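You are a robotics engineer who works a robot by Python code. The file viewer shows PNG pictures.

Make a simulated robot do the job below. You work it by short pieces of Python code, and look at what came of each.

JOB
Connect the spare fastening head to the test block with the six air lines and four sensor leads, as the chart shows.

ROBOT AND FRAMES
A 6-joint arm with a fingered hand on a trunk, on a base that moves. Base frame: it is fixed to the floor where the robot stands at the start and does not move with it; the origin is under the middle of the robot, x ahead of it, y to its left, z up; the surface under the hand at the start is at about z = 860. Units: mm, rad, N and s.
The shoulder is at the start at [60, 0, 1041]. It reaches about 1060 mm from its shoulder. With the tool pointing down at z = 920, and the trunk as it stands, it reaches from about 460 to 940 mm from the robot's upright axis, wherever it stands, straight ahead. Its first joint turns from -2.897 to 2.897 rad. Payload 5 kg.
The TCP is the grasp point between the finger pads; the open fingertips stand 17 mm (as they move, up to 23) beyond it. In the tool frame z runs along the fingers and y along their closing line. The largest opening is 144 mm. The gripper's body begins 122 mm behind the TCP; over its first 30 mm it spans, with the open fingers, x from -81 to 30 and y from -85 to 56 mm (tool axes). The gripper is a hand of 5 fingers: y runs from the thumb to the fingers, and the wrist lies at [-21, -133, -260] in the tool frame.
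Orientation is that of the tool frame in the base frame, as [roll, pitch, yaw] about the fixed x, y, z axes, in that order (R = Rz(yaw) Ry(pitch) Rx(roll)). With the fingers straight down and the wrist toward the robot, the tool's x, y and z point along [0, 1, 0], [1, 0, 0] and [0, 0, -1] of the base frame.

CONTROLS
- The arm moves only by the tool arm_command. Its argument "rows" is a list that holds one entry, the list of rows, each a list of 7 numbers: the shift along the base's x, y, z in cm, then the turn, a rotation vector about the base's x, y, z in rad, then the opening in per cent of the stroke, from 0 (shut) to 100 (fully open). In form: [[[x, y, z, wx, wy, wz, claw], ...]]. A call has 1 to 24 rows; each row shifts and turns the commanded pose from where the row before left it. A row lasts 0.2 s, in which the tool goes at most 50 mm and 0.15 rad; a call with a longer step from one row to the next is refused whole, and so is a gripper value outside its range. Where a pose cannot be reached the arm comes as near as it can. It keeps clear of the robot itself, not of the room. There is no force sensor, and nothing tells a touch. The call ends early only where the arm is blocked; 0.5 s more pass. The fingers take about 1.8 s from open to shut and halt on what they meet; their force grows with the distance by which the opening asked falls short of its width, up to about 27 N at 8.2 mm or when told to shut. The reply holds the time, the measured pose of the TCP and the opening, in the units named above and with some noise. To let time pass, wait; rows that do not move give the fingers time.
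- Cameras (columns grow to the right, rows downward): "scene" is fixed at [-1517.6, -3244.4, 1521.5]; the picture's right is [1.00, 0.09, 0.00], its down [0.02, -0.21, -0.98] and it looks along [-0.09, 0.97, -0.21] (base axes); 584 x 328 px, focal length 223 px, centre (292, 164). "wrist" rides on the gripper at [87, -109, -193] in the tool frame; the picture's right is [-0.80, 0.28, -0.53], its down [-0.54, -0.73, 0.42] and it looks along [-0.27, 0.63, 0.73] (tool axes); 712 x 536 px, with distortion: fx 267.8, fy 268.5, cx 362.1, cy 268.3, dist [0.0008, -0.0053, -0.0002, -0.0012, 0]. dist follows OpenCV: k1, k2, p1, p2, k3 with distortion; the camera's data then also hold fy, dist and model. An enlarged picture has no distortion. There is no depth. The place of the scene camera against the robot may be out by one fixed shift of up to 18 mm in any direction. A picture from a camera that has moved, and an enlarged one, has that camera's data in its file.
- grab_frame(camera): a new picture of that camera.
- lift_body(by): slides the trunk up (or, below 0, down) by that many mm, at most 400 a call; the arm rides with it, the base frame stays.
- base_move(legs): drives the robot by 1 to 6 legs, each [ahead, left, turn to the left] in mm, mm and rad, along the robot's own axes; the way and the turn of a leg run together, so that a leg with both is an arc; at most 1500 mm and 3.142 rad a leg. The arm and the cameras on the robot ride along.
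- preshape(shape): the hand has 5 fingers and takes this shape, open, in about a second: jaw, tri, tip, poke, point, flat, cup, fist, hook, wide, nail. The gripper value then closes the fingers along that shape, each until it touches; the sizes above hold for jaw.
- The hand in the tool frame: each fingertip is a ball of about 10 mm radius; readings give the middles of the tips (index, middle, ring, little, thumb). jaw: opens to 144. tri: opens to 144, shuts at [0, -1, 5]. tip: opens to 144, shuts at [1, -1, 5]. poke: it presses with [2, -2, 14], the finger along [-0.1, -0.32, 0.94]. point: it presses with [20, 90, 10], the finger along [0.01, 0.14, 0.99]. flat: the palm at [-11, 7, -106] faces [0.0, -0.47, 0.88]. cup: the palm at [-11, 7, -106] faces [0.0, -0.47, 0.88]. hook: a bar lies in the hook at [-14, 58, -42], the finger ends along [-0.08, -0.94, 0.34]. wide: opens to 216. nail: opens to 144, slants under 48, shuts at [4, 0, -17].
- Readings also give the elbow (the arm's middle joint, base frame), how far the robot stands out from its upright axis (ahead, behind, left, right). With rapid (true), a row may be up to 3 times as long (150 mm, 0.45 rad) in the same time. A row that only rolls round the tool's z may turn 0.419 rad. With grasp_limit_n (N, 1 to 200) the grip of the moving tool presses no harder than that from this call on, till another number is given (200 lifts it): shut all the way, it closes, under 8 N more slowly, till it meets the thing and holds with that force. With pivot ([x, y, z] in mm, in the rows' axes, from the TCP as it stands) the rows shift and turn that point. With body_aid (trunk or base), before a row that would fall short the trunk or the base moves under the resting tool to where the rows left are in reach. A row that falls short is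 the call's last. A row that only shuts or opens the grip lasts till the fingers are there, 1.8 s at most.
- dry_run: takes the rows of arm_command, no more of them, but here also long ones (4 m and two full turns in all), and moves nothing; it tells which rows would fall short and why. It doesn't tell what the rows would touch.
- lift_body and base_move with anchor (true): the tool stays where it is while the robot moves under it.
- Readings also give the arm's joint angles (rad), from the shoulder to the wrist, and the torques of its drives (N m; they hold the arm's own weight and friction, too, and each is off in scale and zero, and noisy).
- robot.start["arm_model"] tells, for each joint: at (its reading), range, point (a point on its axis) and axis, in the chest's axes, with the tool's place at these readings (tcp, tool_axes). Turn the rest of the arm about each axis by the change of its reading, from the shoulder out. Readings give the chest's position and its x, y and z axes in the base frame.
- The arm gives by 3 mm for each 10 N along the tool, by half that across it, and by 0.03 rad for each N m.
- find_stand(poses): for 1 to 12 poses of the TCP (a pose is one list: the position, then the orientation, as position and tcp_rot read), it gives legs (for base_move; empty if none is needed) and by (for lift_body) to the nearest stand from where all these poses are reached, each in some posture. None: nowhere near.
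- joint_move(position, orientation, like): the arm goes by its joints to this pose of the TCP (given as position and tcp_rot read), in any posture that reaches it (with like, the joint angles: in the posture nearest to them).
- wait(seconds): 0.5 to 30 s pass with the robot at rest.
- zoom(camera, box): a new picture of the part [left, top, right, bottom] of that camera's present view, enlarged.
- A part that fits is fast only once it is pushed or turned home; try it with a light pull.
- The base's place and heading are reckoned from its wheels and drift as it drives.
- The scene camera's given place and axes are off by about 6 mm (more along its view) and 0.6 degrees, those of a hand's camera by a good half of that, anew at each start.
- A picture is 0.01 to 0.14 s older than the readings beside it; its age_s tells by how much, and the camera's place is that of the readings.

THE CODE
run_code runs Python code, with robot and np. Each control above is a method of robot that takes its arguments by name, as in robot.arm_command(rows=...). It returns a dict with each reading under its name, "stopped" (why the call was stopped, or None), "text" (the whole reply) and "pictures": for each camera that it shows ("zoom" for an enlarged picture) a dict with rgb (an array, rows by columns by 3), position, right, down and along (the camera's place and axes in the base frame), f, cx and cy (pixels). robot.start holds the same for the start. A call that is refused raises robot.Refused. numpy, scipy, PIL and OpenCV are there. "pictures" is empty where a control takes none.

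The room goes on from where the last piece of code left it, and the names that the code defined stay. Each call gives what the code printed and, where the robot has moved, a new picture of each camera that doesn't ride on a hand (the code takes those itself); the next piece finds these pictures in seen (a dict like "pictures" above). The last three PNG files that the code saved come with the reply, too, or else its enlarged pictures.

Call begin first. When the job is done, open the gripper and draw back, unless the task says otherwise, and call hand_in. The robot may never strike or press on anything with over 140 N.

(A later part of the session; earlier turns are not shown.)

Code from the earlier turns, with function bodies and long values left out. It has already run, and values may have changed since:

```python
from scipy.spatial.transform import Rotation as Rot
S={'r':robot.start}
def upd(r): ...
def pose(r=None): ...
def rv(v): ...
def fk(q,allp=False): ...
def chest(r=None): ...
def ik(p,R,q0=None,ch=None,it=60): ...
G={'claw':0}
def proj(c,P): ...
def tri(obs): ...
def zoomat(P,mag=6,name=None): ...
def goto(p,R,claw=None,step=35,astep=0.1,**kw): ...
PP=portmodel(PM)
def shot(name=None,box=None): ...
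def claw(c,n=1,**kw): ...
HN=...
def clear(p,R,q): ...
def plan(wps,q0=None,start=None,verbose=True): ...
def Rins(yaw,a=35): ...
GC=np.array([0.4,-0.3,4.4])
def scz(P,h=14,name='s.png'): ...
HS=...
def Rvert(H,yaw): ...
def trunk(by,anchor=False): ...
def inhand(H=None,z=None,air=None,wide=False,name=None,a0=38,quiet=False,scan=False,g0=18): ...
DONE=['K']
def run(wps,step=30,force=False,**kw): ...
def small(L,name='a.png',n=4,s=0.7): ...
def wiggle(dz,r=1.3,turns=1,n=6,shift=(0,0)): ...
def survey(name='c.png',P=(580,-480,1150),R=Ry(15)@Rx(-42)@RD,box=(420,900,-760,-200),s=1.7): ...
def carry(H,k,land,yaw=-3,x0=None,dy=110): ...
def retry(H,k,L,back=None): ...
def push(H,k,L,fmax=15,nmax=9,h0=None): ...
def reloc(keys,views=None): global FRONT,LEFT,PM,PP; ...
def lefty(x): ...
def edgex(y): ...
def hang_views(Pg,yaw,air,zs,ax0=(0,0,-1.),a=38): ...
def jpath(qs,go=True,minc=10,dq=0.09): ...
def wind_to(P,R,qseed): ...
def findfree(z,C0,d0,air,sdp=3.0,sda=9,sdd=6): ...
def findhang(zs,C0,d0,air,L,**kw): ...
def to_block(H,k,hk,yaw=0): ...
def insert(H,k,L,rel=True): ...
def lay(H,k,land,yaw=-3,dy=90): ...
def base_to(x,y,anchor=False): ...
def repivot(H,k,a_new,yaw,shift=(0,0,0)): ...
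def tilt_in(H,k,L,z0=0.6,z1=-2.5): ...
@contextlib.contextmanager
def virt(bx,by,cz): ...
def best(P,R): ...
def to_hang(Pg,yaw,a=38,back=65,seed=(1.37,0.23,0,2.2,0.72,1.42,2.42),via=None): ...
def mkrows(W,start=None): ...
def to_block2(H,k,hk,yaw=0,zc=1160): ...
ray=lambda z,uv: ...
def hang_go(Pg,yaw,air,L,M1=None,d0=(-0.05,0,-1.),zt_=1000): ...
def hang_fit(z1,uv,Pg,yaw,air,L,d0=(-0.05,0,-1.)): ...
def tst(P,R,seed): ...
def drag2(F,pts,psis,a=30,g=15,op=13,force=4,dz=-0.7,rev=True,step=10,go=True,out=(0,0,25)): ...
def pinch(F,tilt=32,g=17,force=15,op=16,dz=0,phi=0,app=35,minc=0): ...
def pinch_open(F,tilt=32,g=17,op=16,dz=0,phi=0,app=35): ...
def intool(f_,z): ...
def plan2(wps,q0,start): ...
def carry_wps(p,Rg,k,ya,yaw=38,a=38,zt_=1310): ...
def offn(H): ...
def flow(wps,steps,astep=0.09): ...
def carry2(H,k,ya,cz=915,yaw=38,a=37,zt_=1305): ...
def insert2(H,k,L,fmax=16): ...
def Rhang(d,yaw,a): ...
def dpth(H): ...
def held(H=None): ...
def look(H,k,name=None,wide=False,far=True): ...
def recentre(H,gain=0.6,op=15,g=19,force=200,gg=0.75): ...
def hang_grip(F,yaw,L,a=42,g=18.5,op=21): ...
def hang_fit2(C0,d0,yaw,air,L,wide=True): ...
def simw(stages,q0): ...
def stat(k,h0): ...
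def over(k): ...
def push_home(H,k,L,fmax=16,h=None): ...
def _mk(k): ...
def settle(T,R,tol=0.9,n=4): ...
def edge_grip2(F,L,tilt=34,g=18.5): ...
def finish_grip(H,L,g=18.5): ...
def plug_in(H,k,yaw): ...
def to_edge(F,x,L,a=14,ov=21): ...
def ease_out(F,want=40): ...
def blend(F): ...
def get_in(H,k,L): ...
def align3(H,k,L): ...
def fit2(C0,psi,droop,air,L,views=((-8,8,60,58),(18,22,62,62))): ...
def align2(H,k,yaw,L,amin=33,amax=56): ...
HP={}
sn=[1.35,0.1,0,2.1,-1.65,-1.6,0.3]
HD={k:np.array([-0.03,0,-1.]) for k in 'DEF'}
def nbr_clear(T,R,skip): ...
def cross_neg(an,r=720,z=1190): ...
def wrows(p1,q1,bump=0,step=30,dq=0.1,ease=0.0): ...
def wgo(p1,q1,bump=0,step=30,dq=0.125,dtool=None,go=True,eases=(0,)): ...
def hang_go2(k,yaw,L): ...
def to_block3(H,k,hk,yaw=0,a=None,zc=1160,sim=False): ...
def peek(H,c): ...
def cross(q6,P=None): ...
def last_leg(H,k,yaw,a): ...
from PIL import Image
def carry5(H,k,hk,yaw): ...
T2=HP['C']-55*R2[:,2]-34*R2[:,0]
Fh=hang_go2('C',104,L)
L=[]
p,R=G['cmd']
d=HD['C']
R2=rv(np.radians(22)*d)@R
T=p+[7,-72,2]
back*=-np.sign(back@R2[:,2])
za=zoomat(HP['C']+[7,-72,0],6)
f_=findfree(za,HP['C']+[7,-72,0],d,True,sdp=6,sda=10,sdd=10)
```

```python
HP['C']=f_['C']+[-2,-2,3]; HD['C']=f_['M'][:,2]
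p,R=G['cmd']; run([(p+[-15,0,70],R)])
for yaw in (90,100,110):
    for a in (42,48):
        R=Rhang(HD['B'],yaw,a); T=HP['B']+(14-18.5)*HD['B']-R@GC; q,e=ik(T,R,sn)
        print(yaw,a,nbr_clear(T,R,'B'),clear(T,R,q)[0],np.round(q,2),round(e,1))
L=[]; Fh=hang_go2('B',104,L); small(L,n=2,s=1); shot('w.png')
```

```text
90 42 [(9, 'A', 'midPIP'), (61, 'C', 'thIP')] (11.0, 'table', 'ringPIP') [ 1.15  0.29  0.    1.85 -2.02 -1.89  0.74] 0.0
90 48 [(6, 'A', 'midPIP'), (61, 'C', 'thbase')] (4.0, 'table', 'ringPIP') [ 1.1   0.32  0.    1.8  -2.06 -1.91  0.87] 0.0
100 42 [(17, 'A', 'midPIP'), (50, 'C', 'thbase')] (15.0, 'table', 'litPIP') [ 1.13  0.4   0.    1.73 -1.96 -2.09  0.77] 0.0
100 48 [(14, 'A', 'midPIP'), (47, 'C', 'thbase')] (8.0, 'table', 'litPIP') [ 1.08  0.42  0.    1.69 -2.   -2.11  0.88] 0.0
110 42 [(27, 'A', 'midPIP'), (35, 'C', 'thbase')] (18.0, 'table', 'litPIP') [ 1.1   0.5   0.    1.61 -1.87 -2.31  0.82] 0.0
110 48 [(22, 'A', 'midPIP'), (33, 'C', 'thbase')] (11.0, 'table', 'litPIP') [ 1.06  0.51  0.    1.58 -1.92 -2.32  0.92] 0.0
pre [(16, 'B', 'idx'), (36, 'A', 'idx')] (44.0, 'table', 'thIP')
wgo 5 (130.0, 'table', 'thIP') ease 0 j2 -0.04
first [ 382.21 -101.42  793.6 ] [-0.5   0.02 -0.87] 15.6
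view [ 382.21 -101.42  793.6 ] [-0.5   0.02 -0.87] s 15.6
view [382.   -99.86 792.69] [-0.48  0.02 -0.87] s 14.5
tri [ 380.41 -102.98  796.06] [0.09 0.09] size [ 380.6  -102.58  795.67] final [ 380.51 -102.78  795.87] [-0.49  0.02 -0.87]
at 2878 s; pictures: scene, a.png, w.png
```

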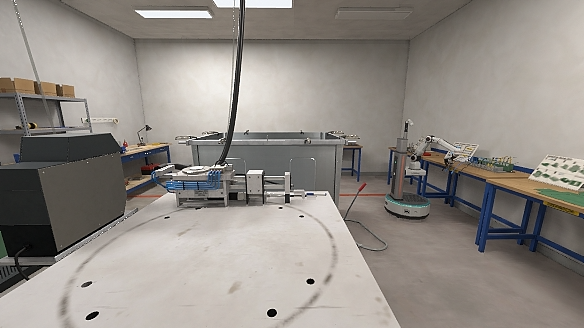

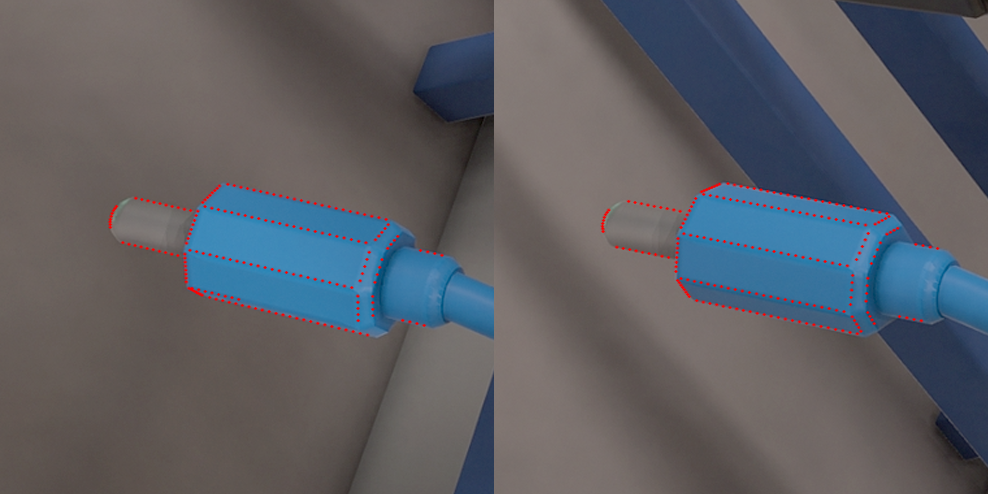

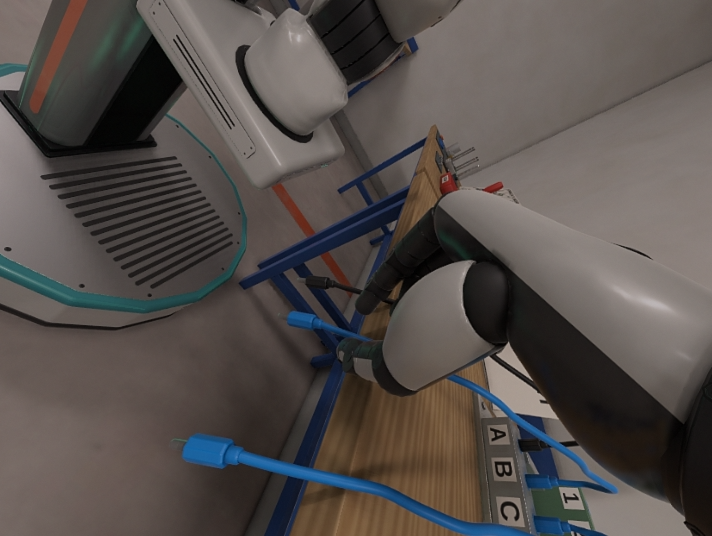

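```python
L=[]
try: H=hang_grip(Fh,104,L,a=46,g=18.5,op=18)
finally:
    small(L,n=3,s=0.9); shot('w.png')
to_block3(H,'4','B',yaw=8,sim=True)
```

```text
an 6 (16.0, 'table', 'litPIP')
settle 2 [-0.54  0.11  0.18] cmd [-1.6  -0.43 -0.19]
shut [ 381.1 -103.7  804.5] 6.2 [ 2.7 12.9  6.1] [  0.7 -19.    4.4] [ -1.12 -24.24 -11.4    0.78  -0.8    0.28]
hand tip [22.99 -3.56 28.51] tilt 48.1 skew -2.4 grip -17.3 off [ 0.26  0.43 -0.21] pri [ 0.71  0.2  -0.06] 151 / 225 48:14.1 49:14.1 48:13.9
   dp 0.3
full [ 381.1 -103.7  804.5] 4.7 [ 3.2 11.3  6.6] [  0.8 -17.    3.9] [ -1.24 -24.14 -11.42   0.81  -0.82   0.29]
hand tip [23.83 -4.97 27.08] tilt 47.9 skew -5.1 grip -16.7 off [ 1.16  0.25 -1.02] pri [ 0.41  0.16 -0.45] 136 / 225 48:13.5 48:13.5 48:13.4
   dp 1.5
wp [ 890.43 -138.57 1060.31] q [ 0.3   0.69  0.    0.74 -0.62  0.9  -0.84] err 0.0 jump 0.05 |j6| 0.90 lim 0.71 (106.0, 'block', 'thIP')
wp [ 902.43 -138.57 1032.31] q [ 0.3   0.72  0.    0.76 -0.63  0.85 -0.79] err 0.0 jump 0.05 |j6| 0.85 lim 0.73 (76.0, 'block', 'thIP')
wp [ 902.43 -138.57  984.31] q [ 0.3   0.7   0.    0.92 -0.67  0.7  -0.66] err 0.0 jump 0.16 |j6| 0.70 lim 0.89 (30.0, 'block', 'thIP')
wgo 14 (152.0, 'table', 'idxmid') ease 0 j2 -0.23 [ 0.07 -0.13 -0.99] [ 0.3 -0.3 -0.9] [ 0.39 -0.44 -0.81] [ 0.35 -0.54 -0.77]
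wgo 7 (196.0, 'chart', 'idxmcp') ease 0 j2 -0.08 [ 0.3  -0.54 -0.79] [ 0.25 -0.49 -0.83] [ 0.2  -0.44 -0.88] [ 0.16 -0.36 -0.92]
wgo 7 (166.0, 'chart', 'palm') ease 0 j2 0.11 [ 0.12 -0.34 -0.93] [ 0.03 -0.28 -0.96] [-0.03 -0.19 -0.98] [-0.08 -0.1  -0.99]
at 2887 s; pictures: scene, a.png, w.png
```

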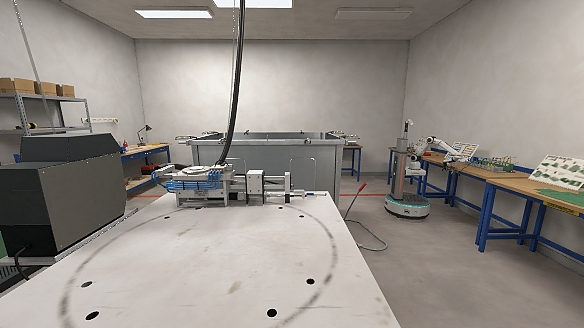

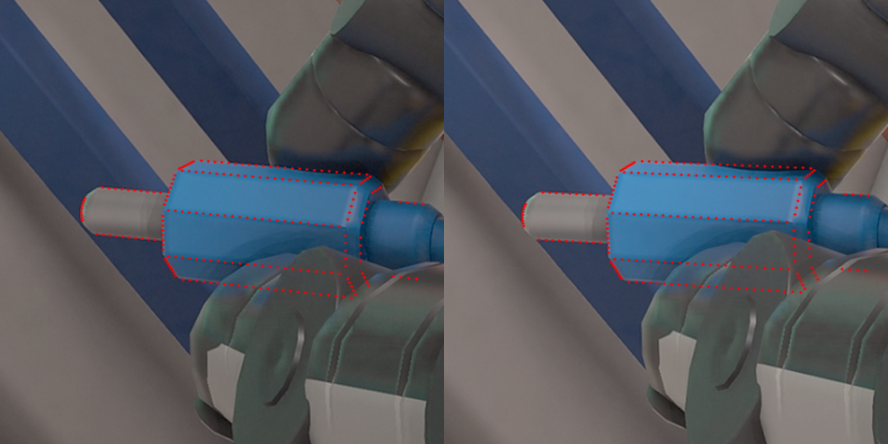

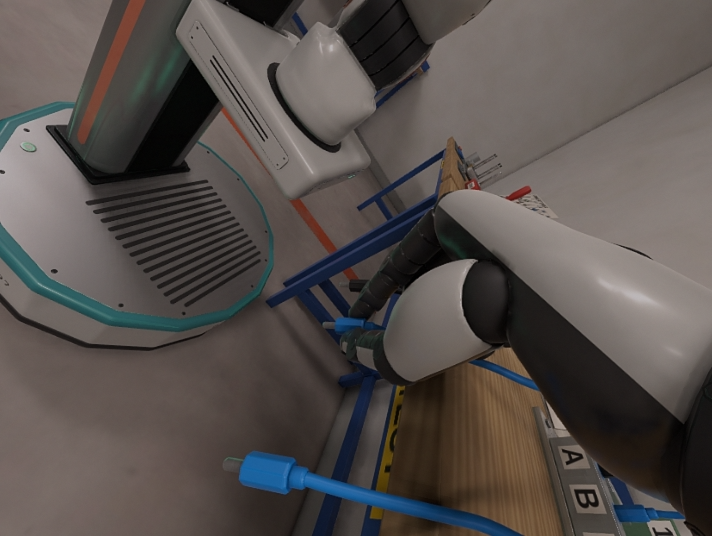

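```python
carry5(H,'4','B',8)
H=peek(H,[760,-130,1000])
```

```text
wp [ 890.43 -138.57 1060.31] q [ 0.3   0.69  0.    0.74 -0.62  0.9  -0.84] err 0.0 jump 0.05 |j6| 0.90 lim 0.71 (106.0, 'block', 'thIP')
wp [ 902.43 -138.57 1032.31] q [ 0.3   0.72  0.    0.76 -0.63  0.85 -0.79] err 0.0 jump 0.05 |j6| 0.85 lim 0.73 (76.0, 'block', 'thIP')
wp [ 902.43 -138.57  984.31] q [ 0.3   0.7   0.    0.92 -0.67  0.7  -0.66] err 0.0 jump 0.16 |j6| 0.70 lim 0.89 (30.0, 'block', 'thIP')
wgo 14 (152.0, 'table', 'idxmid') ease 0 j2 -0.23 [ 0.07 -0.13 -0.99] [ 0.3 -0.3 -0.9] [ 0.39 -0.44 -0.81] [ 0.35 -0.54 -0.77]
wgo 7 (196.0, 'chart', 'idxmcp') ease 0 j2 -0.08 [ 0.3  -0.54 -0.79] [ 0.25 -0.49 -0.83] [ 0.2  -0.44 -0.88] [ 0.16 -0.36 -0.92]
wgo 7 (166.0, 'chart', 'palm') ease 0 j2 0.11 [ 0.12 -0.34 -0.93] [ 0.03 -0.28 -0.96] [-0.03 -0.19 -0.98] [-0.08 -0.1  -0.99]
wgo 14 (152.0, 'table', 'idxmid') ease 0 j2 -0.23 [ 0.07 -0.13 -0.99] [ 0.3 -0.3 -0.9] [ 0.39 -0.44 -0.81] [ 0.35 -0.54 -0.77]
wgo 7 (196.0, 'chart', 'idxmcp') ease 0 j2 -0.08 [ 0.3  -0.54 -0.79] [ 0.25 -0.49 -0.83] [ 0.2  -0.44 -0.88] [ 0.16 -0.36 -0.92]
wgo 7 (166.0, 'chart', 'palm') ease 0 j2 0.11 [ 0.12 -0.34 -0.93] [ 0.03 -0.28 -0.96] [-0.03 -0.19 -0.98] [-0.08 -0.1  -0.99]
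hand tip [24.98 -3.98 26.88] tilt 46.3 skew -4.1 grip -17.3 off [ 0.59  0.09 -0.55] pri [ 0.16 -1.15 -0.19] 120 / 216 47:9.5 46:8.9 49:8.7
dp 0.8
at 2899 s; pictures: scene, a.png, w.png, s.png
```

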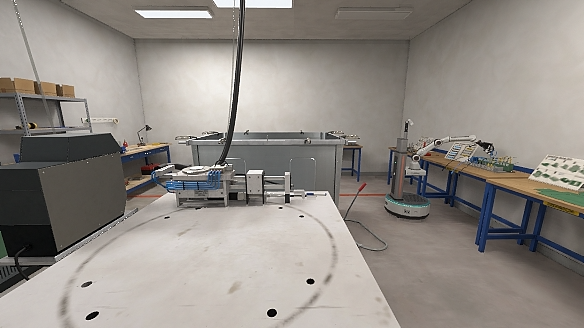

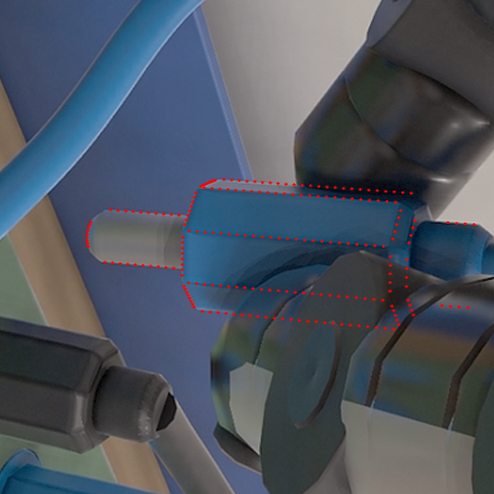

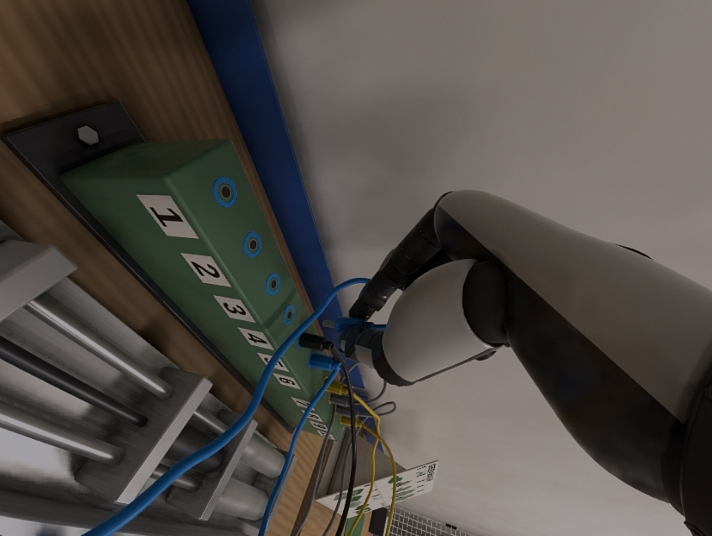

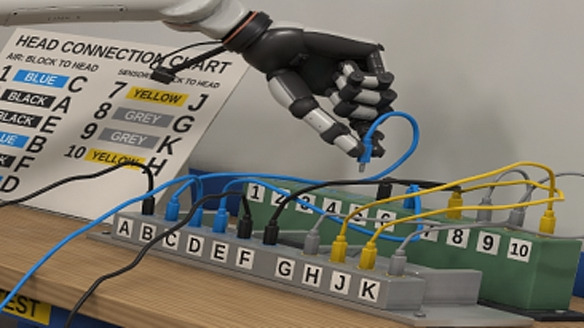

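```python
zs=scz(PP['4']+[0,0,50],h=9,name='s.png')
z=robot.zoom(camera='wrist',box=[230,240,430,390]); zw=list(z['pictures'].values())[0]
Image.fromarray(zw['rgb']).save('w.png')
```

```text
at 2899 s; pictures: s.png, w.png
```

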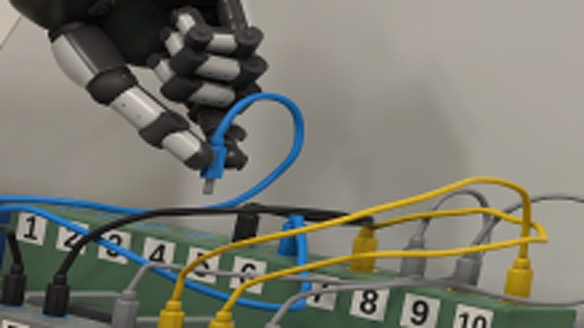

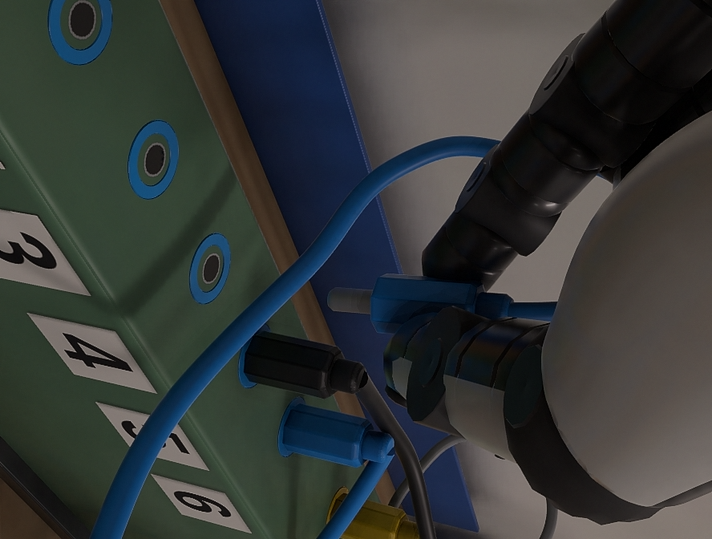

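```python
zw=shot('w.png',[230,240,430,390])
p,R=pose(); tip=p+R@H['tip']; print('tip',tip,proj(zs,tip),proj(zw,tip),'port',PP['4'])
off=np.array([209,194])-proj(zs,tip)
wp=np.array([(490,147),(440,146),(400,163),(360,200),(320,250),(270,300),(220,350),(170,408),(135,465),(108,535)],float)
sp=np.array([(260,95),(285,103),(299,125),(296,150),(275,178),(245,198),(215,208),(190,208),(150,207),(100,204),(50,202),(0,200)],float)-off
def dens(a,n=20): return np.vstack([a[i]+(a[i+1]-a[i])*t for i in range(len(a)-1) for t in np.linspace(0,1,n,endpoint=False)])
sd=dens(sp)
for u in wp:
    res=[(tri([(zw,u),(zs,s)])) for s in sd]; e=np.array([r[1][0] for r in res])
    idx=[i for i in range(1,len(e)-1) if e[i]<=e[i-1] and e[i]<=e[i+1] and e[i]<3]
    print(u,[(res[i][0]-PP['4']).round(0) for i in idx])
```

```text
tip [ 899.99 -141.87  993.89] [291.42 194.  ] [325.47 301.31] port [ 902.43 -138.57  960.31]
[490. 147.] [array([57.,  2., 61.])]
[440. 146.] [array([52.,  4., 47.])]
[400. 163.] [array([43.,  4., 38.])]
[360. 200.] [array([30.,  1., 31.])]
[320. 250.] [array([13., -2., 25.])]
[270. 300.] [array([-7., -0., 21.])]
[220. 350.] [array([-28.,   7.,  20.])]
[170. 408.] [array([-48.,  11.,  20.])]
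[135. 465.] [array([-61.,  12.,  21.])]
[108. 535.] [array([-75.,   9.,  22.])]
at 2899 s; pictures: w.png
```

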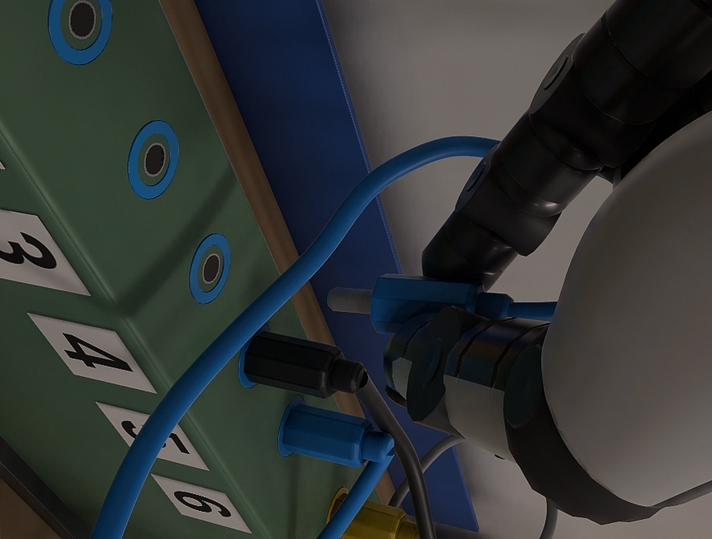

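```python
p,R=G['cmd']; tip=p+R@H['tip']
for yaw in (-10,-20,-30):
    R2=Rins(yaw,46); T=PP['4']+[0,0,18]-R2@GC; q,e=ik(T,R2); print(yaw,np.round(q,2),round(e,1),clear(T,R2,q)[:2])
    Pn=T+HS[:,:3]@R2.T; dd=[min(np.linalg.norm(Pn[i]-(PP['5']+[0,0,h]))-7.5-HS[i,3] for h in (5,15,25,33)) for i in range(len(Pn))]; print('   plug5',round(min(dd)),HN[int(np.argmin(dd))])
R2=Rins(-18,46); tip2=PP['4']+[-5,8,42]
goto(tip2-R2@H['tip'],R2,step=8,astep=0.08); upd(robot.wait(seconds=1.0)); held()
zs=scz(PP['4']+[0,0,50],h=9,name='s.png'); zw=shot('w.png',[230,240,430,390])
```

```text
-10 [ 0.23  0.95  0.    0.48 -0.97  1.16 -0.5 ] 0.0 [(26.0, 'block', 'thIP'), (27.0, 'chart', 'cam')]
   plug5 25 idx
-20 [ 0.2   1.01  0.    0.38 -1.12  1.34 -0.41] 22.4 [(-3.0, 'chart', 'cam'), (26.0, 'block', 'thIP')]
   plug5 21 idx
-30 [ 0.18  1.04  0.    0.36 -1.24  1.5  -0.32] 54.3 [(-4.0, 'chart', 'cam'), (26.0, 'block', 'thIP')]
   plug5 17 idx
['out of reach, approached as far as the arm can: row 4 (row 4: the arm is stretched; short by 1.0 mm and 0.07 rad)']
at 2903 s; pictures: scene, s.png, w.png
```

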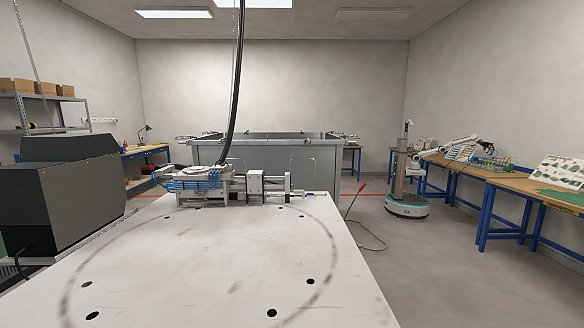

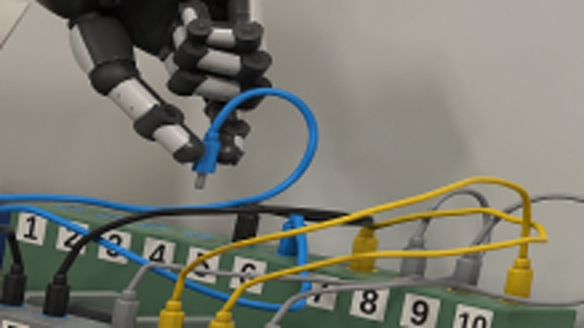

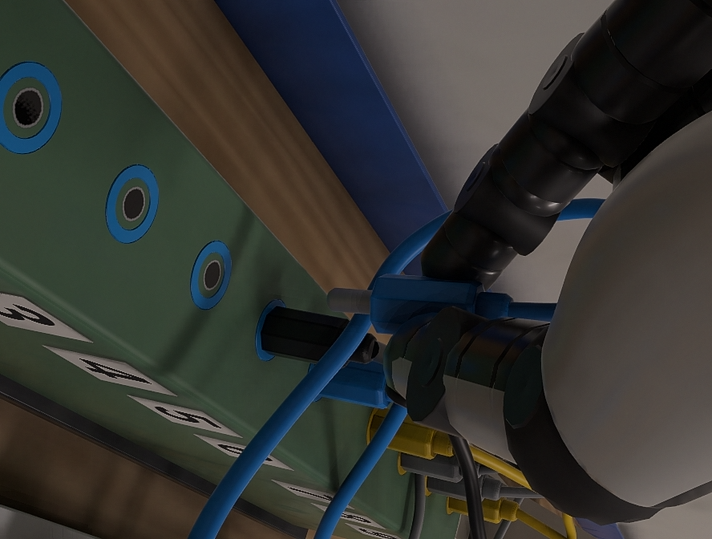

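```python
p,R=pose(); print(p,np.round(S['r']['joint angles'],2),clear(p,R,S['r']['joint angles'])[:2], 'cam',p+R@np.array([87,-109,-193]), np.degrees(np.arctan2(R[1,1],R[0,1])))
print(HS[HN.index('cam')] if 'cam' in HN else None)
scz(np.array([830,150,1010.]),h=18,name='s.png')
```

```text
[ 902.6 -133.8 1037.4] [ 0.24  1.05  0.    0.16 -0.92  1.31 -0.77] [(66.0, 'chart', 'cam'), (81.0, 'block', 'thIP')] cam [ 813.02   74.43 1110.3 ] -5.530246222873935
[  87. -109. -193.   25.]
at 2905 s; pictures: s.png
```

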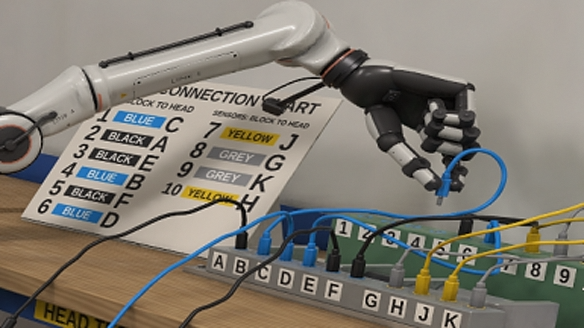

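```python
def cordtri(zs,zw,wp,sp,tippx,ref):
    p,R=pose(); tip=p+R@H['tip']; off=np.array(tippx)-proj(zs,tip); print('tip',(tip-ref).round(1),off)
    sd=dens(np.array(sp,float)-off)
    for u in np.array(wp,float):
        res=[(tri([(zw,u),(zs,s)])) for s in sd]; e=np.array([r[1][0] for r in res])
        idx=[i for i in range(1,len(e)-1) if e[i]<=e[i-1] and e[i]<=e[i+1] and e[i]<3]
        print(u,[(res[i][0]-ref).round(0) for i in idx])
H=inhand(H,wide=True); print(dpth(H))
cordtri(zs,zw,[(590,208),(440,225),(395,265),(360,322),(320,375),(270,432),(230,485),(207,535)],[(270,92),(300,105),(313,135),(303,168),(275,190),(240,202),(200,207),(150,209),(100,205),(50,202),(0,200)],(199,188),PP['4'])
```

```text
hand tip [25.19 -4.55 26.52] tilt 46.1 skew -4.9 grip -17.3 off [ 0.81 -0.05 -0.79] pri [-0.08 -1.45 -0.33] 105 / 216 46:8.8 46:8.8 46:8.5
1.1283349653237262
tip [-4.4  4.  40.5] [-84.46   3.93]
[590. 208.] [array([ 49., -25.,  94.])]
[440. 225.] [array([ 37., -24.,  50.])]
[395. 265.] [array([ 22., -25.,  41.])]
[360. 322.] [array([  4., -28.,  35.])]
[320. 375.] [array([-14., -24.,  31.])]
[270. 432.] [array([-33., -16.,  27.])]
[230. 485.] [array([-49., -10.,  25.])]
[207. 535.] [array([-61.,  -8.,  25.])]
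at 2905 s; pictures: 3653_zoom.png
```

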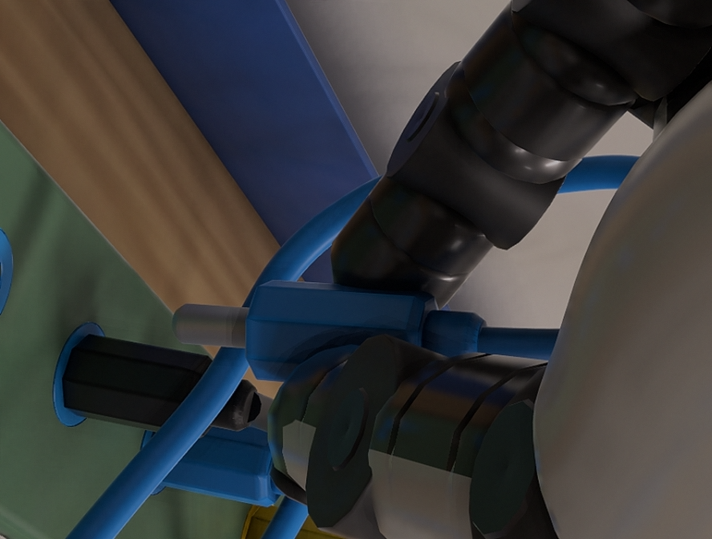

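```python
for yaw in (-5,-3,0):
    R2=Rvert(H,yaw); T=PP['4']+[0,0,36]-R2@GC; q,e=ik(T,R2); T1=PP['4']+[0,0,18]-R2@GC; print(yaw,np.round(q,2),round(e,1),clear(T1,R2,q)[:2])
R2=Rvert(H,-3); goto(PP['4']+[0,3,22]-R2@H['tip'],R2,step=8,astep=0.05); upd(robot.wait(seconds=0.7)); held()
zs=scz(PP['4']+[0,0,50],h=9,name='s.png'); zw=shot('w.png',[230,240,430,390])
```

```text
-5 [ 0.29  1.79  0.    0.03 -1.98  2.86 -2.64] 830.0 [(-68.0, 'table', 'elbow'), (-25.0, 'chart', 'fore')]
-3 [ 0.32  1.53  0.    0.03 -1.32  2.48 -2.06] 634.0 [(-70.0, 'head', 'J6'), (-52.0, 'table', 'J6b')]
0 [ 0.33  1.65  0.    0.03 -1.68  2.86 -2.43] 687.7 [(-70.0, 'table', 'J6'), (-45.0, 'head', 'fore')]
['out of reach, approached as far as the arm can: row 1 (row 1: joint 3 at its end (1 is at the shoulder); short by 4.0 mm and 0.017 rad)']
at 2907 s; pictures: scene, s.png, w.png
```

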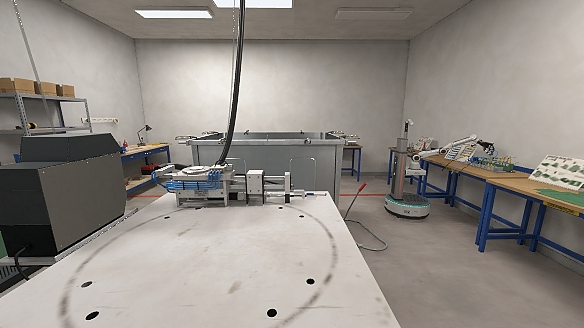

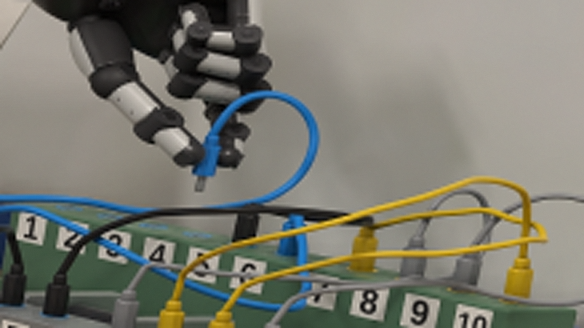

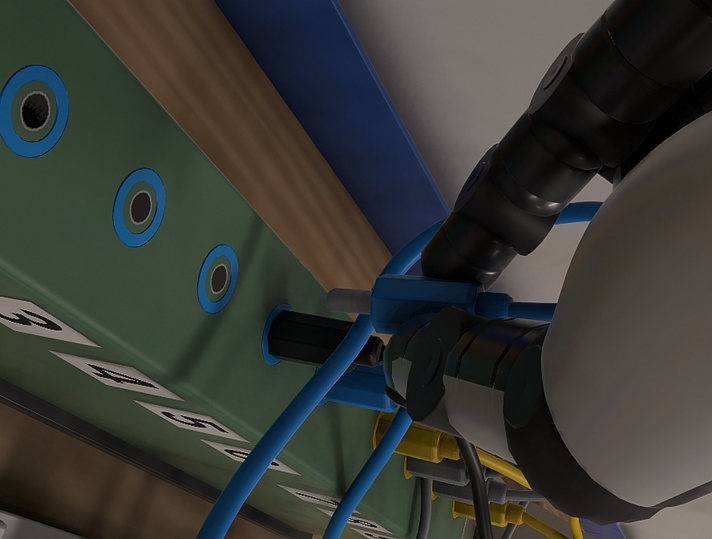

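```python
print(S['r']['text'])
sd_=[0.25,0.8,0,0.7,-0.8,1.0,-0.6]
for yaw in (-5,-3,0,3):
    R2=Rvert(H,yaw); T=PP['4']+[0,0,36]-R2@GC; q,e=ik(T,R2,sd_); T1=PP['4']+[0,0,18]-R2@GC; print(yaw,np.round(q,2),round(e,1),clear(T1,R2,q)[:2])
```

```text
time_s: 2906.7
position: [903.4, -132.9, 1033.4]
tcp_rot: [3.128, 0.791, 1.464]
width: 4.8
shape: tip
fingertips: [[2.6, 11.4, 5.7], [-12.6, -3.6, -83.6], [-36.5, -4.9, -93.3], [-52.7, -7.7, -100.3], [2.7, -15.8, 3.7]]
joint angles: [0.239, 1.129, 0.0, 0.021, -0.92, 1.365, -0.819]
joint torques: [-1.29, -37.11, 0.72, -15.32, -1.49, -2.62, 0.38]
elbow: [439.8, 138.7, 1027.4]
trunk travel left (down, up): [-321.0, 269.0]
robot x, y, heading: [50.4, 226.8, -0.021]
stands out: [926.0, 319.0, 319.0, 366.0]
chest position: [52.0, 224.6, 912.0]
chest axes: [[0.9999, -0.0153, -0.0019], [0.0153, 0.9999, 0.0002], [0.0019, -0.0003, 1.0]]
-5 [ 0.26  0.75  0.    0.79 -0.9   0.88 -0.36] 0.0 [(24.0, 'block', 'thIP'), (44.0, 'chart', 'cam')]
-3 [ 0.26  0.73  0.    0.83 -0.86  0.83 -0.38] 0.0 [(24.0, 'block', 'thIP'), (51.0, 'chart', 'cam')]
0 [ 0.28  0.7   0.    0.88 -0.79  0.77 -0.43] 0.0 [(25.0, 'block', 'thIP'), (56.0, 'head', 'thIP')]
3 [ 0.29  0.68  0.    0.92 -0.71  0.71 -0.5 ] 0.0 [(25.0, 'block', 'thIP'), (56.0, 'head', 'thIP')]
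at 2907 s; pictures: none, as the robot has not moved
```

```python
r=upd(robot.lift_body(by=50)); G['cmd']=None; held(); p,R=pose(); print(p)
R2=Rins(-4,46); T=p+[-3,0,5]; q,e=ik(T,R2,sd_); print(np.round(q,2),e)
q0=np.array(S['r']['joint angles']); c,Rc=chest()
for t in np.linspace(0,1,5):
    pp,RR=fk(q0+(q-q0)*t)[:2]; print((Rc@pp+c).round(0),clear(Rc@pp+c,Rc@RR,q0+(q-q0)*t)[0])
```

```text
[ 904.  -132.8 1083.9]
[ 0.25  0.94  0.    0.35 -0.85  1.22 -0.73] 0.004504595093246835
[ 904. -134. 1083.] (88.0, 'chart', 'cam')
[ 905. -134. 1086.] (91.0, 'chart', 'cam')
[ 904. -134. 1087.] (94.0, 'chart', 'cam')
[ 903. -134. 1088.] (97.0, 'chart', 'cam')
[ 901. -133. 1089.] (101.0, 'chart', 'cam')
at 2912 s; pictures: scene
```

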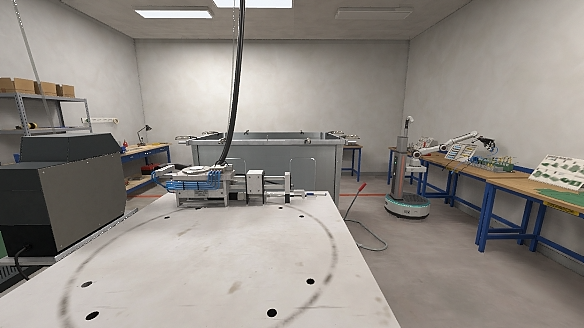

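```python
R2=Rvert(H,-3); T=p+[-8,0,0]; q,e=ik(T,R2,sd_); print(np.round(q,2),e)
assert e<0.5 and q[3]>0.45
r=upd(robot.joint_move(position=[float(x) for x in T],orientation=[float(x) for x in Rot.from_matrix(R2).as_euler('xyz')],like=[float(x) for x in q])); G['cmd']=None
print(r['stopped'],np.round(r['joint angles'],2),pose()[0]); held()
zs=scz(PP['4']+[0,0,70],h=10,name='s.png'); zw=shot('w.png')
```

```text
[ 0.26  0.72  0.    0.77 -0.84  0.91 -0.47] 0.00010584659054249186
None [ 0.26  0.72  0.    0.77 -0.84  0.9  -0.46] [ 895.8 -131.6 1082.4]
at 2915 s; pictures: scene, s.png, w.png
```

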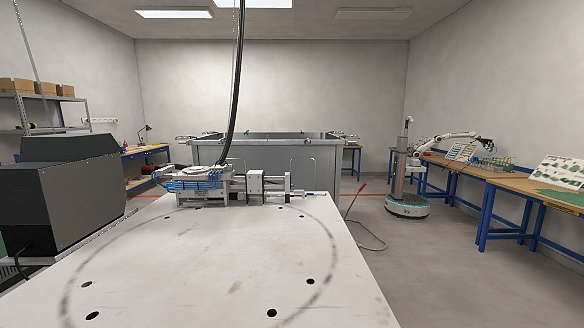

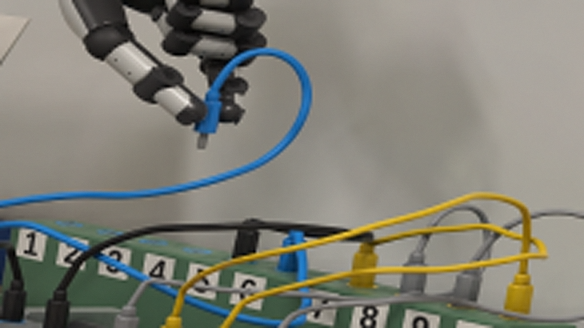

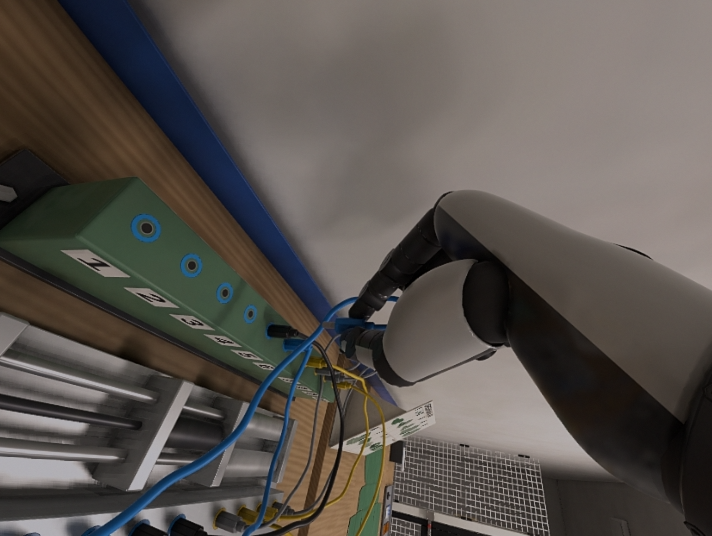

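```python
H=inhand(H,wide=True); print(dpth(H))
R2=Rvert(H,-3); T=PP['4']+[0,5,24]-R2@H['tip']; ok,q=plan([(T,R2)]); assert ok
goto(T,R2,step=10,astep=0.05); upd(robot.wait(seconds=0.7)); held()
zs=scz(PP['4']+[0,0,50],h=9,name='s.png'); zw=shot('w.png',[230,240,430,390])
```

```text
hand tip [23.98 -4.31 27.11] tilt 48.1 skew -3.4 grip -16.8 off [ 0.89 -0.07 -0.81] pri [-0.11  0.76  0.1 ] 129 / 216 48:9.2 48:9.2 48:8.9
1.2019347615533866
wp [ 904.6 -133.4 1020.7] q [ 0.27  0.76  0.    0.84 -0.82  0.83 -0.39] err 0.0 jump 0.04 |j6| 0.83 lim 0.78 (64.0, 'block', 'thIP')
at 2924 s; pictures: scene, s.png, w.png
```

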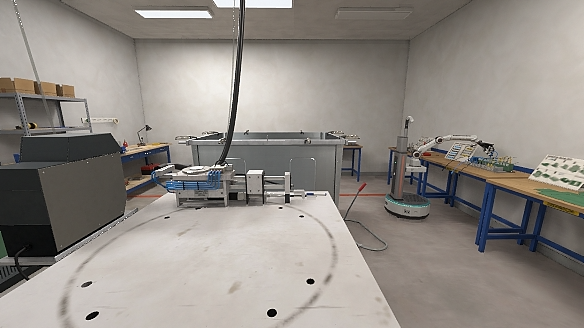

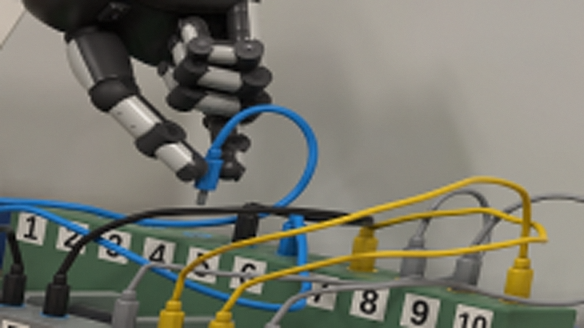

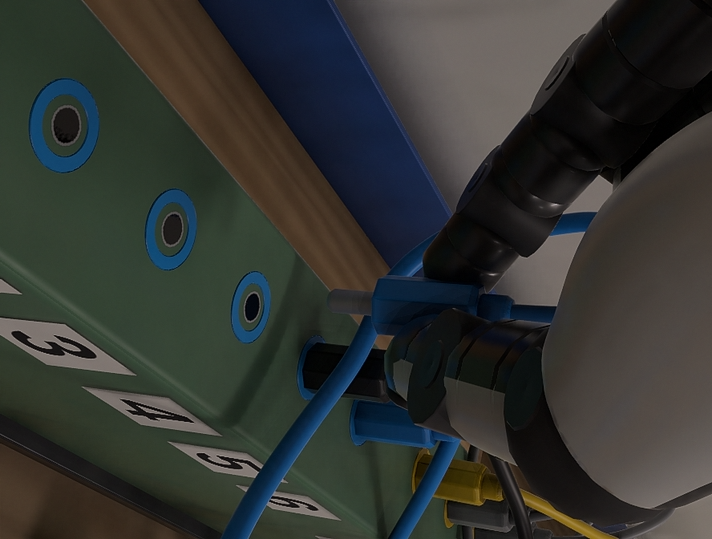

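```python
H,ok=plug_in(H,'4',-3); print(ok,DONE)
```

```text
[(26.0, 'block', 'thIP'), (56.0, 'chart', 'cam')]
hand tip [25.78 -5.67 24.25] tilt 44.9 skew -4.3 grip -16.3 off [ 2.18 -0.39 -2.23] pri [-0.66 -0.61  0.42] 122 / 216 45:7.6 44:7.6 46:7.4
rings [('4', np.float64(0.99)), ('3', np.float64(0.96))] dx [-0.44 -0.47 -0.34] [ 0.01 -0.03  0.01] res 0.35785013497681684
tip-port [-0.49  1.92 10.14] depth -1.93 lat 0.46 lean [-0.94  3.26]
   dp 3.1 s 7.6
hand tip [24.3  -4.63 26.28] tilt 48.0 skew -3.3 grip -16.5 off [ 1.72  0.13 -1.53] pri [ 0.22 -0.18  0.41] 111 / 216 48:7.7 47:7.7 48:7.6
rings [('4', np.float64(0.89)), ('3', np.float64(0.96))] dx [-0.63  0.31 -0.18] [-0.01 -0.04 -0.02] res 0.3342602576728039
tip-port [ 0.81 -1.68  2.33] depth 1.87 lat -0.05 lean [-0.08  0.06]
   dp 2.3 s 7.7
free [ 905.1 -141.2  997.9] 5.2 [ 2.4 10.8  6.2] [  1.7 -17.6   3.8] [ -1.31 -34.87 -17.81  -1.2   -2.23   0.32]
in [ 903.7 -140.4  993.6] 5.2 [ 2.4 10.8  6.2] [  0.9 -17.3   3.3] [ -1.14 -33.09 -16.91  -1.03  -1.98   0.35]
F [-1.14  0.71  1.99]
hand tip [24.01 -4.9  25.88] tilt 48.3 skew -3.6 grip -16.5 off [ 1.95 -0.12 -1.75] pri [-0.21  0.43  0.37] 110 / 216 47:7.6 48:7.6 47:7.5
rings [('4', np.float64(0.88)), ('3', np.float64(0.96))] dx [ 0.29 -0.54 -0.12] [ 0.04  0.06 -0.02] res 0.45844446146019
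tip-port [ 0.41 -0.7  -2.63] depth 0.81 lat 0.04 lean [-0.35 -0.2 ]
   dp 2.6 s 7.6
entered True
gap 10.5 top [ 0.08 -0.29] over [-0.13 -2.91] s 6.7 F [0.03 0.63 4.1 ] z 991.4
gap 7.6 top [0.07 0.29] over [ 1.22 -0.82] s 6.4 F [-1.2   1.06  5.73] z 988.7
gap 6.1 top [0.21 0.27] over [ 0.43 -0.93] s 7.3 F [1.8  0.07 8.2 ] z 988.1
gap 4.6 top [0.27 0.43] over [ 0.03 -0.43] s 7.2 F [-0.46 -0.16 10.95] z 985.8
gap -0.8 top [-0.2  -2.12] over [ 0.03 -0.83] s 5.6 F [-0.89  0.07  8.96] z 982.5
gap -1.1 top [-0.1  -1.79] over [-1.86 -0.24] s 6.0 F [-1.19  0.75 12.61] z 981.9
pull 982.5:3.6 982.7:1.3 983.6:-4.2
seat 4 gap 0.1 xy [ 0.07 -0.17] lean [1.2  0.31] s 10.3
home True
True ['K', 'J', 'H', '10', 'G', '9', '8', '7', 'F', 'E', 'D', 'C', 'B', 'A', '6', '5', '4']
at 2952 s; pictures: scene, a.png
```

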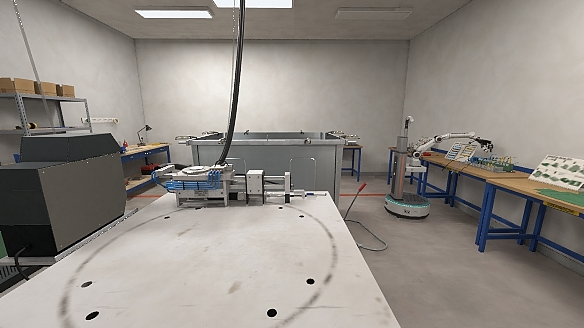

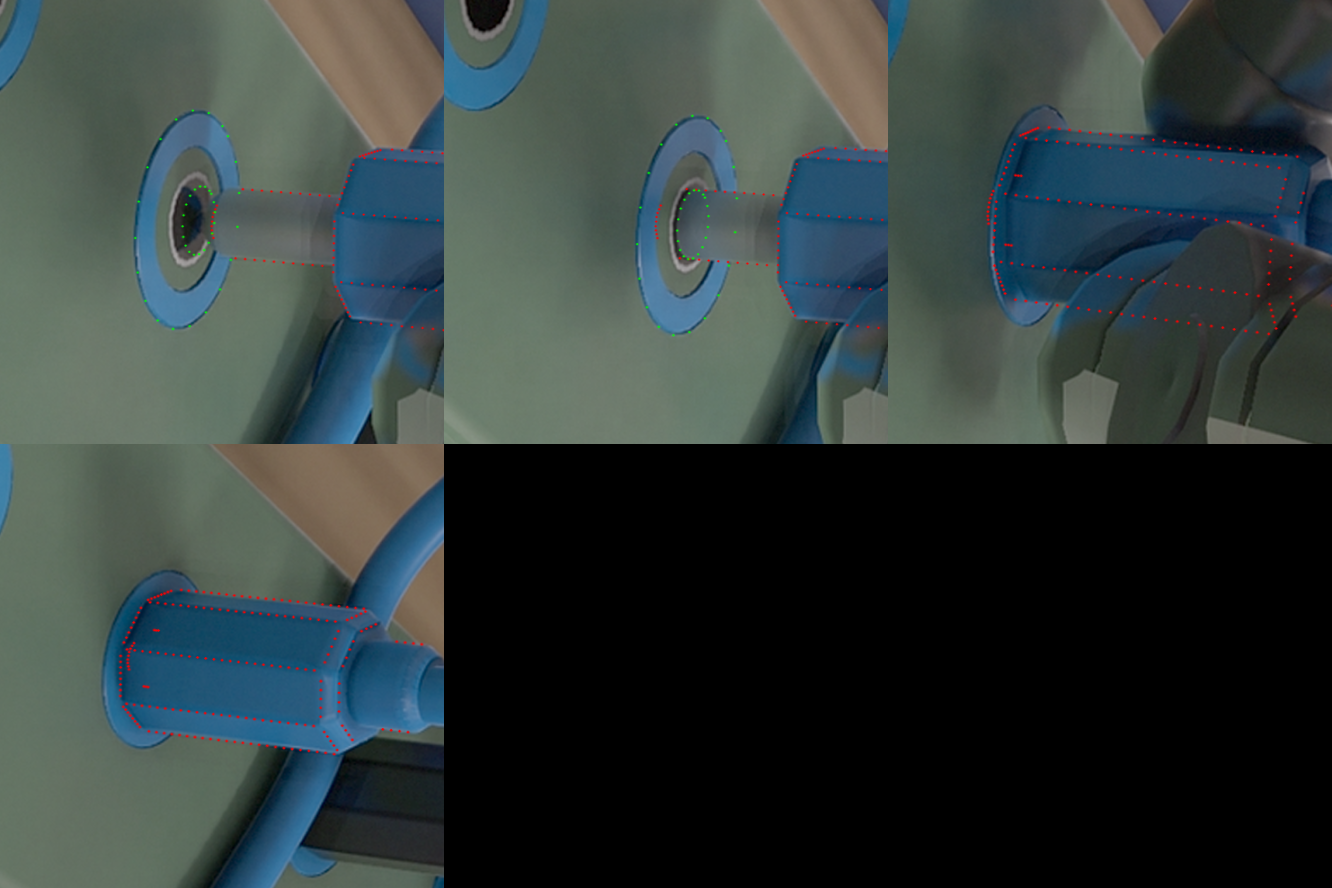

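```python
HP.pop('B',None)
scz(PP['4']+[0,0,70],h=10,name='s0.png')
p,R=G['cmd']; print(p-PP['4'])
run([(p+[-15,10,30],R),(p+[-50,10,110],Rins(8,45))]); upd(robot.wait(seconds=0.5))
shot('w.png'); scz(np.array([640,-150,920.]),h=22,name='s.png')
with virt(50.4,226.8,912):
  for yaw in (70,80,90,100,110):
    for a in (44,48):
        R=Rhang(HD['E'],yaw,a); T=HP['E']+(14-18.5)*HD['E']-R@GC; q,e=ik(T,R,sn)
        print(yaw,a,nbr_clear(T,R,'E'),clear(T,R,q)[0],np.round(q,2),round(e,1))
```

```text
[  0.39  48.45 102.12]
70 44 [(-10, 'C', 'idxmid'), (147, 'A', 'idxmcp')] (17.0, 'table', 'ringPIP') [ 1.4   0.55  0.    1.67 -1.72 -1.7   0.36] 0.0
70 48 [(-9, 'C', 'idxmid'), (149, 'A', 'idxmcp')] (11.0, 'table', 'litPIP') [ 1.38  0.55  0.    1.64 -1.76 -1.7   0.45] 0.0
80 44 [(-16, 'C', 'idxmid'), (159, 'A', 'idxmcp')] (21.0, 'table', 'litPIP') [ 1.38  0.64  0.    1.52 -1.72 -1.89  0.41] 0.0
80 48 [(-18, 'C', 'idxmid'), (159, 'A', 'idxmcp')] (15.0, 'table', 'litPIP') [ 1.36  0.64  0.    1.49 -1.76 -1.89  0.49] 0.0
90 44 [(-10, 'C', 'idxmid'), (167, 'A', 'midPIP')] (25.0, 'table', 'litPIP') [ 1.36  0.74  0.    1.36 -1.69 -2.1   0.48] 0.0
90 48 [(-10, 'C', 'idxmid'), (167, 'A', 'midPIP')] (19.0, 'table', 'litPIP') [ 1.34  0.73  0.    1.34 -1.74 -2.09  0.54] 0.0
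100 44 [(-3, 'C', 'idxmid'), (171, 'A', 'midPIP')] (29.0, 'table', 'litPIP') [ 1.33  0.84  0.    1.19 -1.63 -2.33  0.57] 0.0
100 48 [(-4, 'C', 'midPIP'), (171, 'A', 'midPIP')] (23.0, 'table', 'litPIP') [ 1.31  0.83  0.    1.18 -1.68 -2.31  0.62] 0.0
110 44 [(5, 'C', 'midPIP'), (177, 'A', 'midPIP')] (33.0, 'table', 'litPIP') [ 1.3   0.94  0.    1.01 -1.49 -2.61  0.73] 0.0
110 48 [(3, 'C', 'midPIP'), (176, 'A', 'midPIP')] (26.0, 'table', 'litPIP') [ 1.28  0.92  0.    1.01 -1.55 -2.58  0.75] 0.0
at 2955 s; pictures: scene, s0.png, w.png, s.png
```

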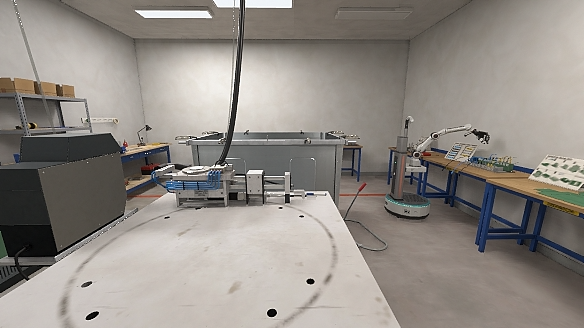

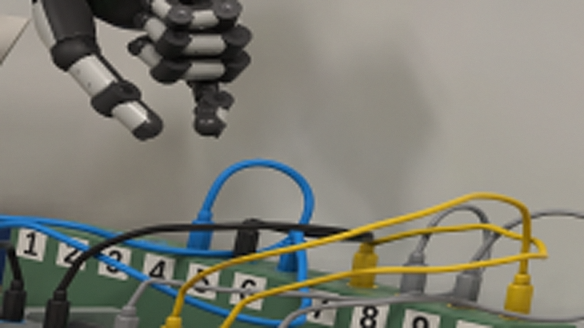

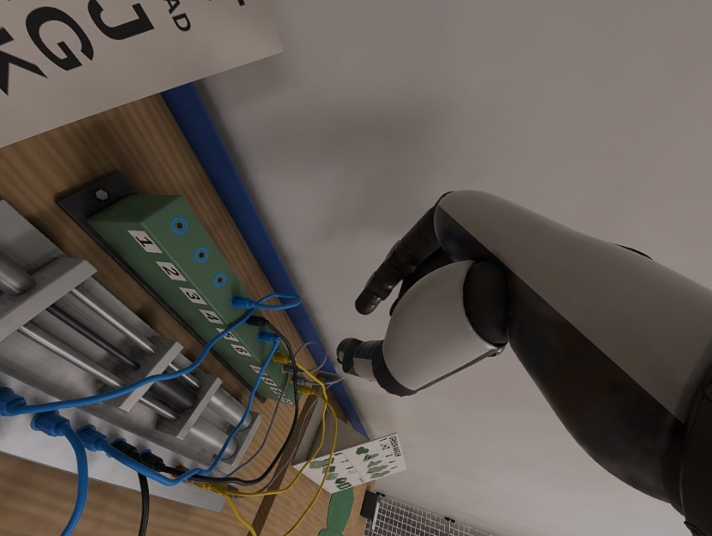

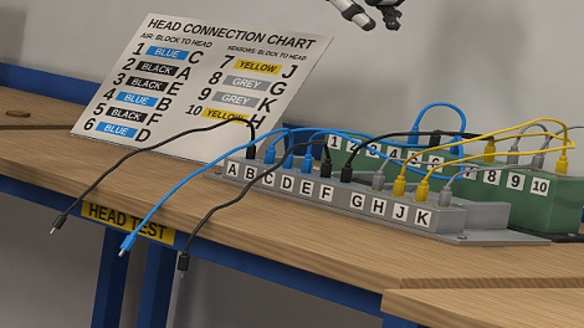

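```python
p,R=G['cmd']; run([(p+[-40,-20,50],R)]); trunk(-50)
for yaw in (80,88,96):
    R2=Rhang(HD['C'],yaw+4,40); T2=HP['C']-55*R2[:,2]-34*R2[:,0]; R=Rhang(HD['C'],yaw,40); T=HP['C']+(14-18.5)*HD['C']-R@GC; print(yaw,nbr_clear(T2,R2,''),nbr_clear(T,R,'C'),clear(T,R,ik(T,R,sn)[0])[0])
L=[]; Fh=hang_go2('C',88,L); small(L,n=2,s=1); shot('w.png')
```

```text
chest [52.0, 224.9, 911.5] [ 812.  -102.  1174.1]
80 [(14, 'C', 'thumb'), (35, 'E', 'thumb')] [(25, 'E', 'thumb'), (112, 'A', 'idxmid')] (12.0, 'table', 'litPIP')
88 [(13, 'C', 'thumb'), (31, 'E', 'thumb')] [(22, 'E', 'thumb'), (116, 'A', 'midPIP')] (15.0, 'table', 'litPIP')
96 [(13, 'C', 'thumb'), (27, 'E', 'thumb')] [(21, 'E', 'thumb'), (120, 'A', 'midPIP')] (18.0, 'table', 'litPIP')
pre [(18, 'C', 'thumb'), (44, 'E', 'thumb')] (36.0, 'table', 'midPIP')
wgo 7 (175.0, 'chart', 'idxmcp') ease 0 j2 -0.02
wgo 8 (229.0, 'table', 'cam') ease 0 j2 -0.19
wgo 14 (144.0, 'table', 'idxmid') ease 0 j2 -0.23
first [ 386.68 -221.6   787.59] [-0.51 -0.13 -0.85] 14.4
view [ 386.68 -221.6   787.59] [-0.51 -0.13 -0.85] s 14.4
view [ 383.04 -220.41  790.86] [-0.49 -0.12 -0.86] s 15.5
tri [ 379.85 -222.96  797.16] [0.24 0.24] size [ 382.97 -221.8   792.22] final [ 381.41 -222.38  794.69] [-0.5  -0.13 -0.86]
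at 2970 s; pictures: scene, a.png, w.png
```

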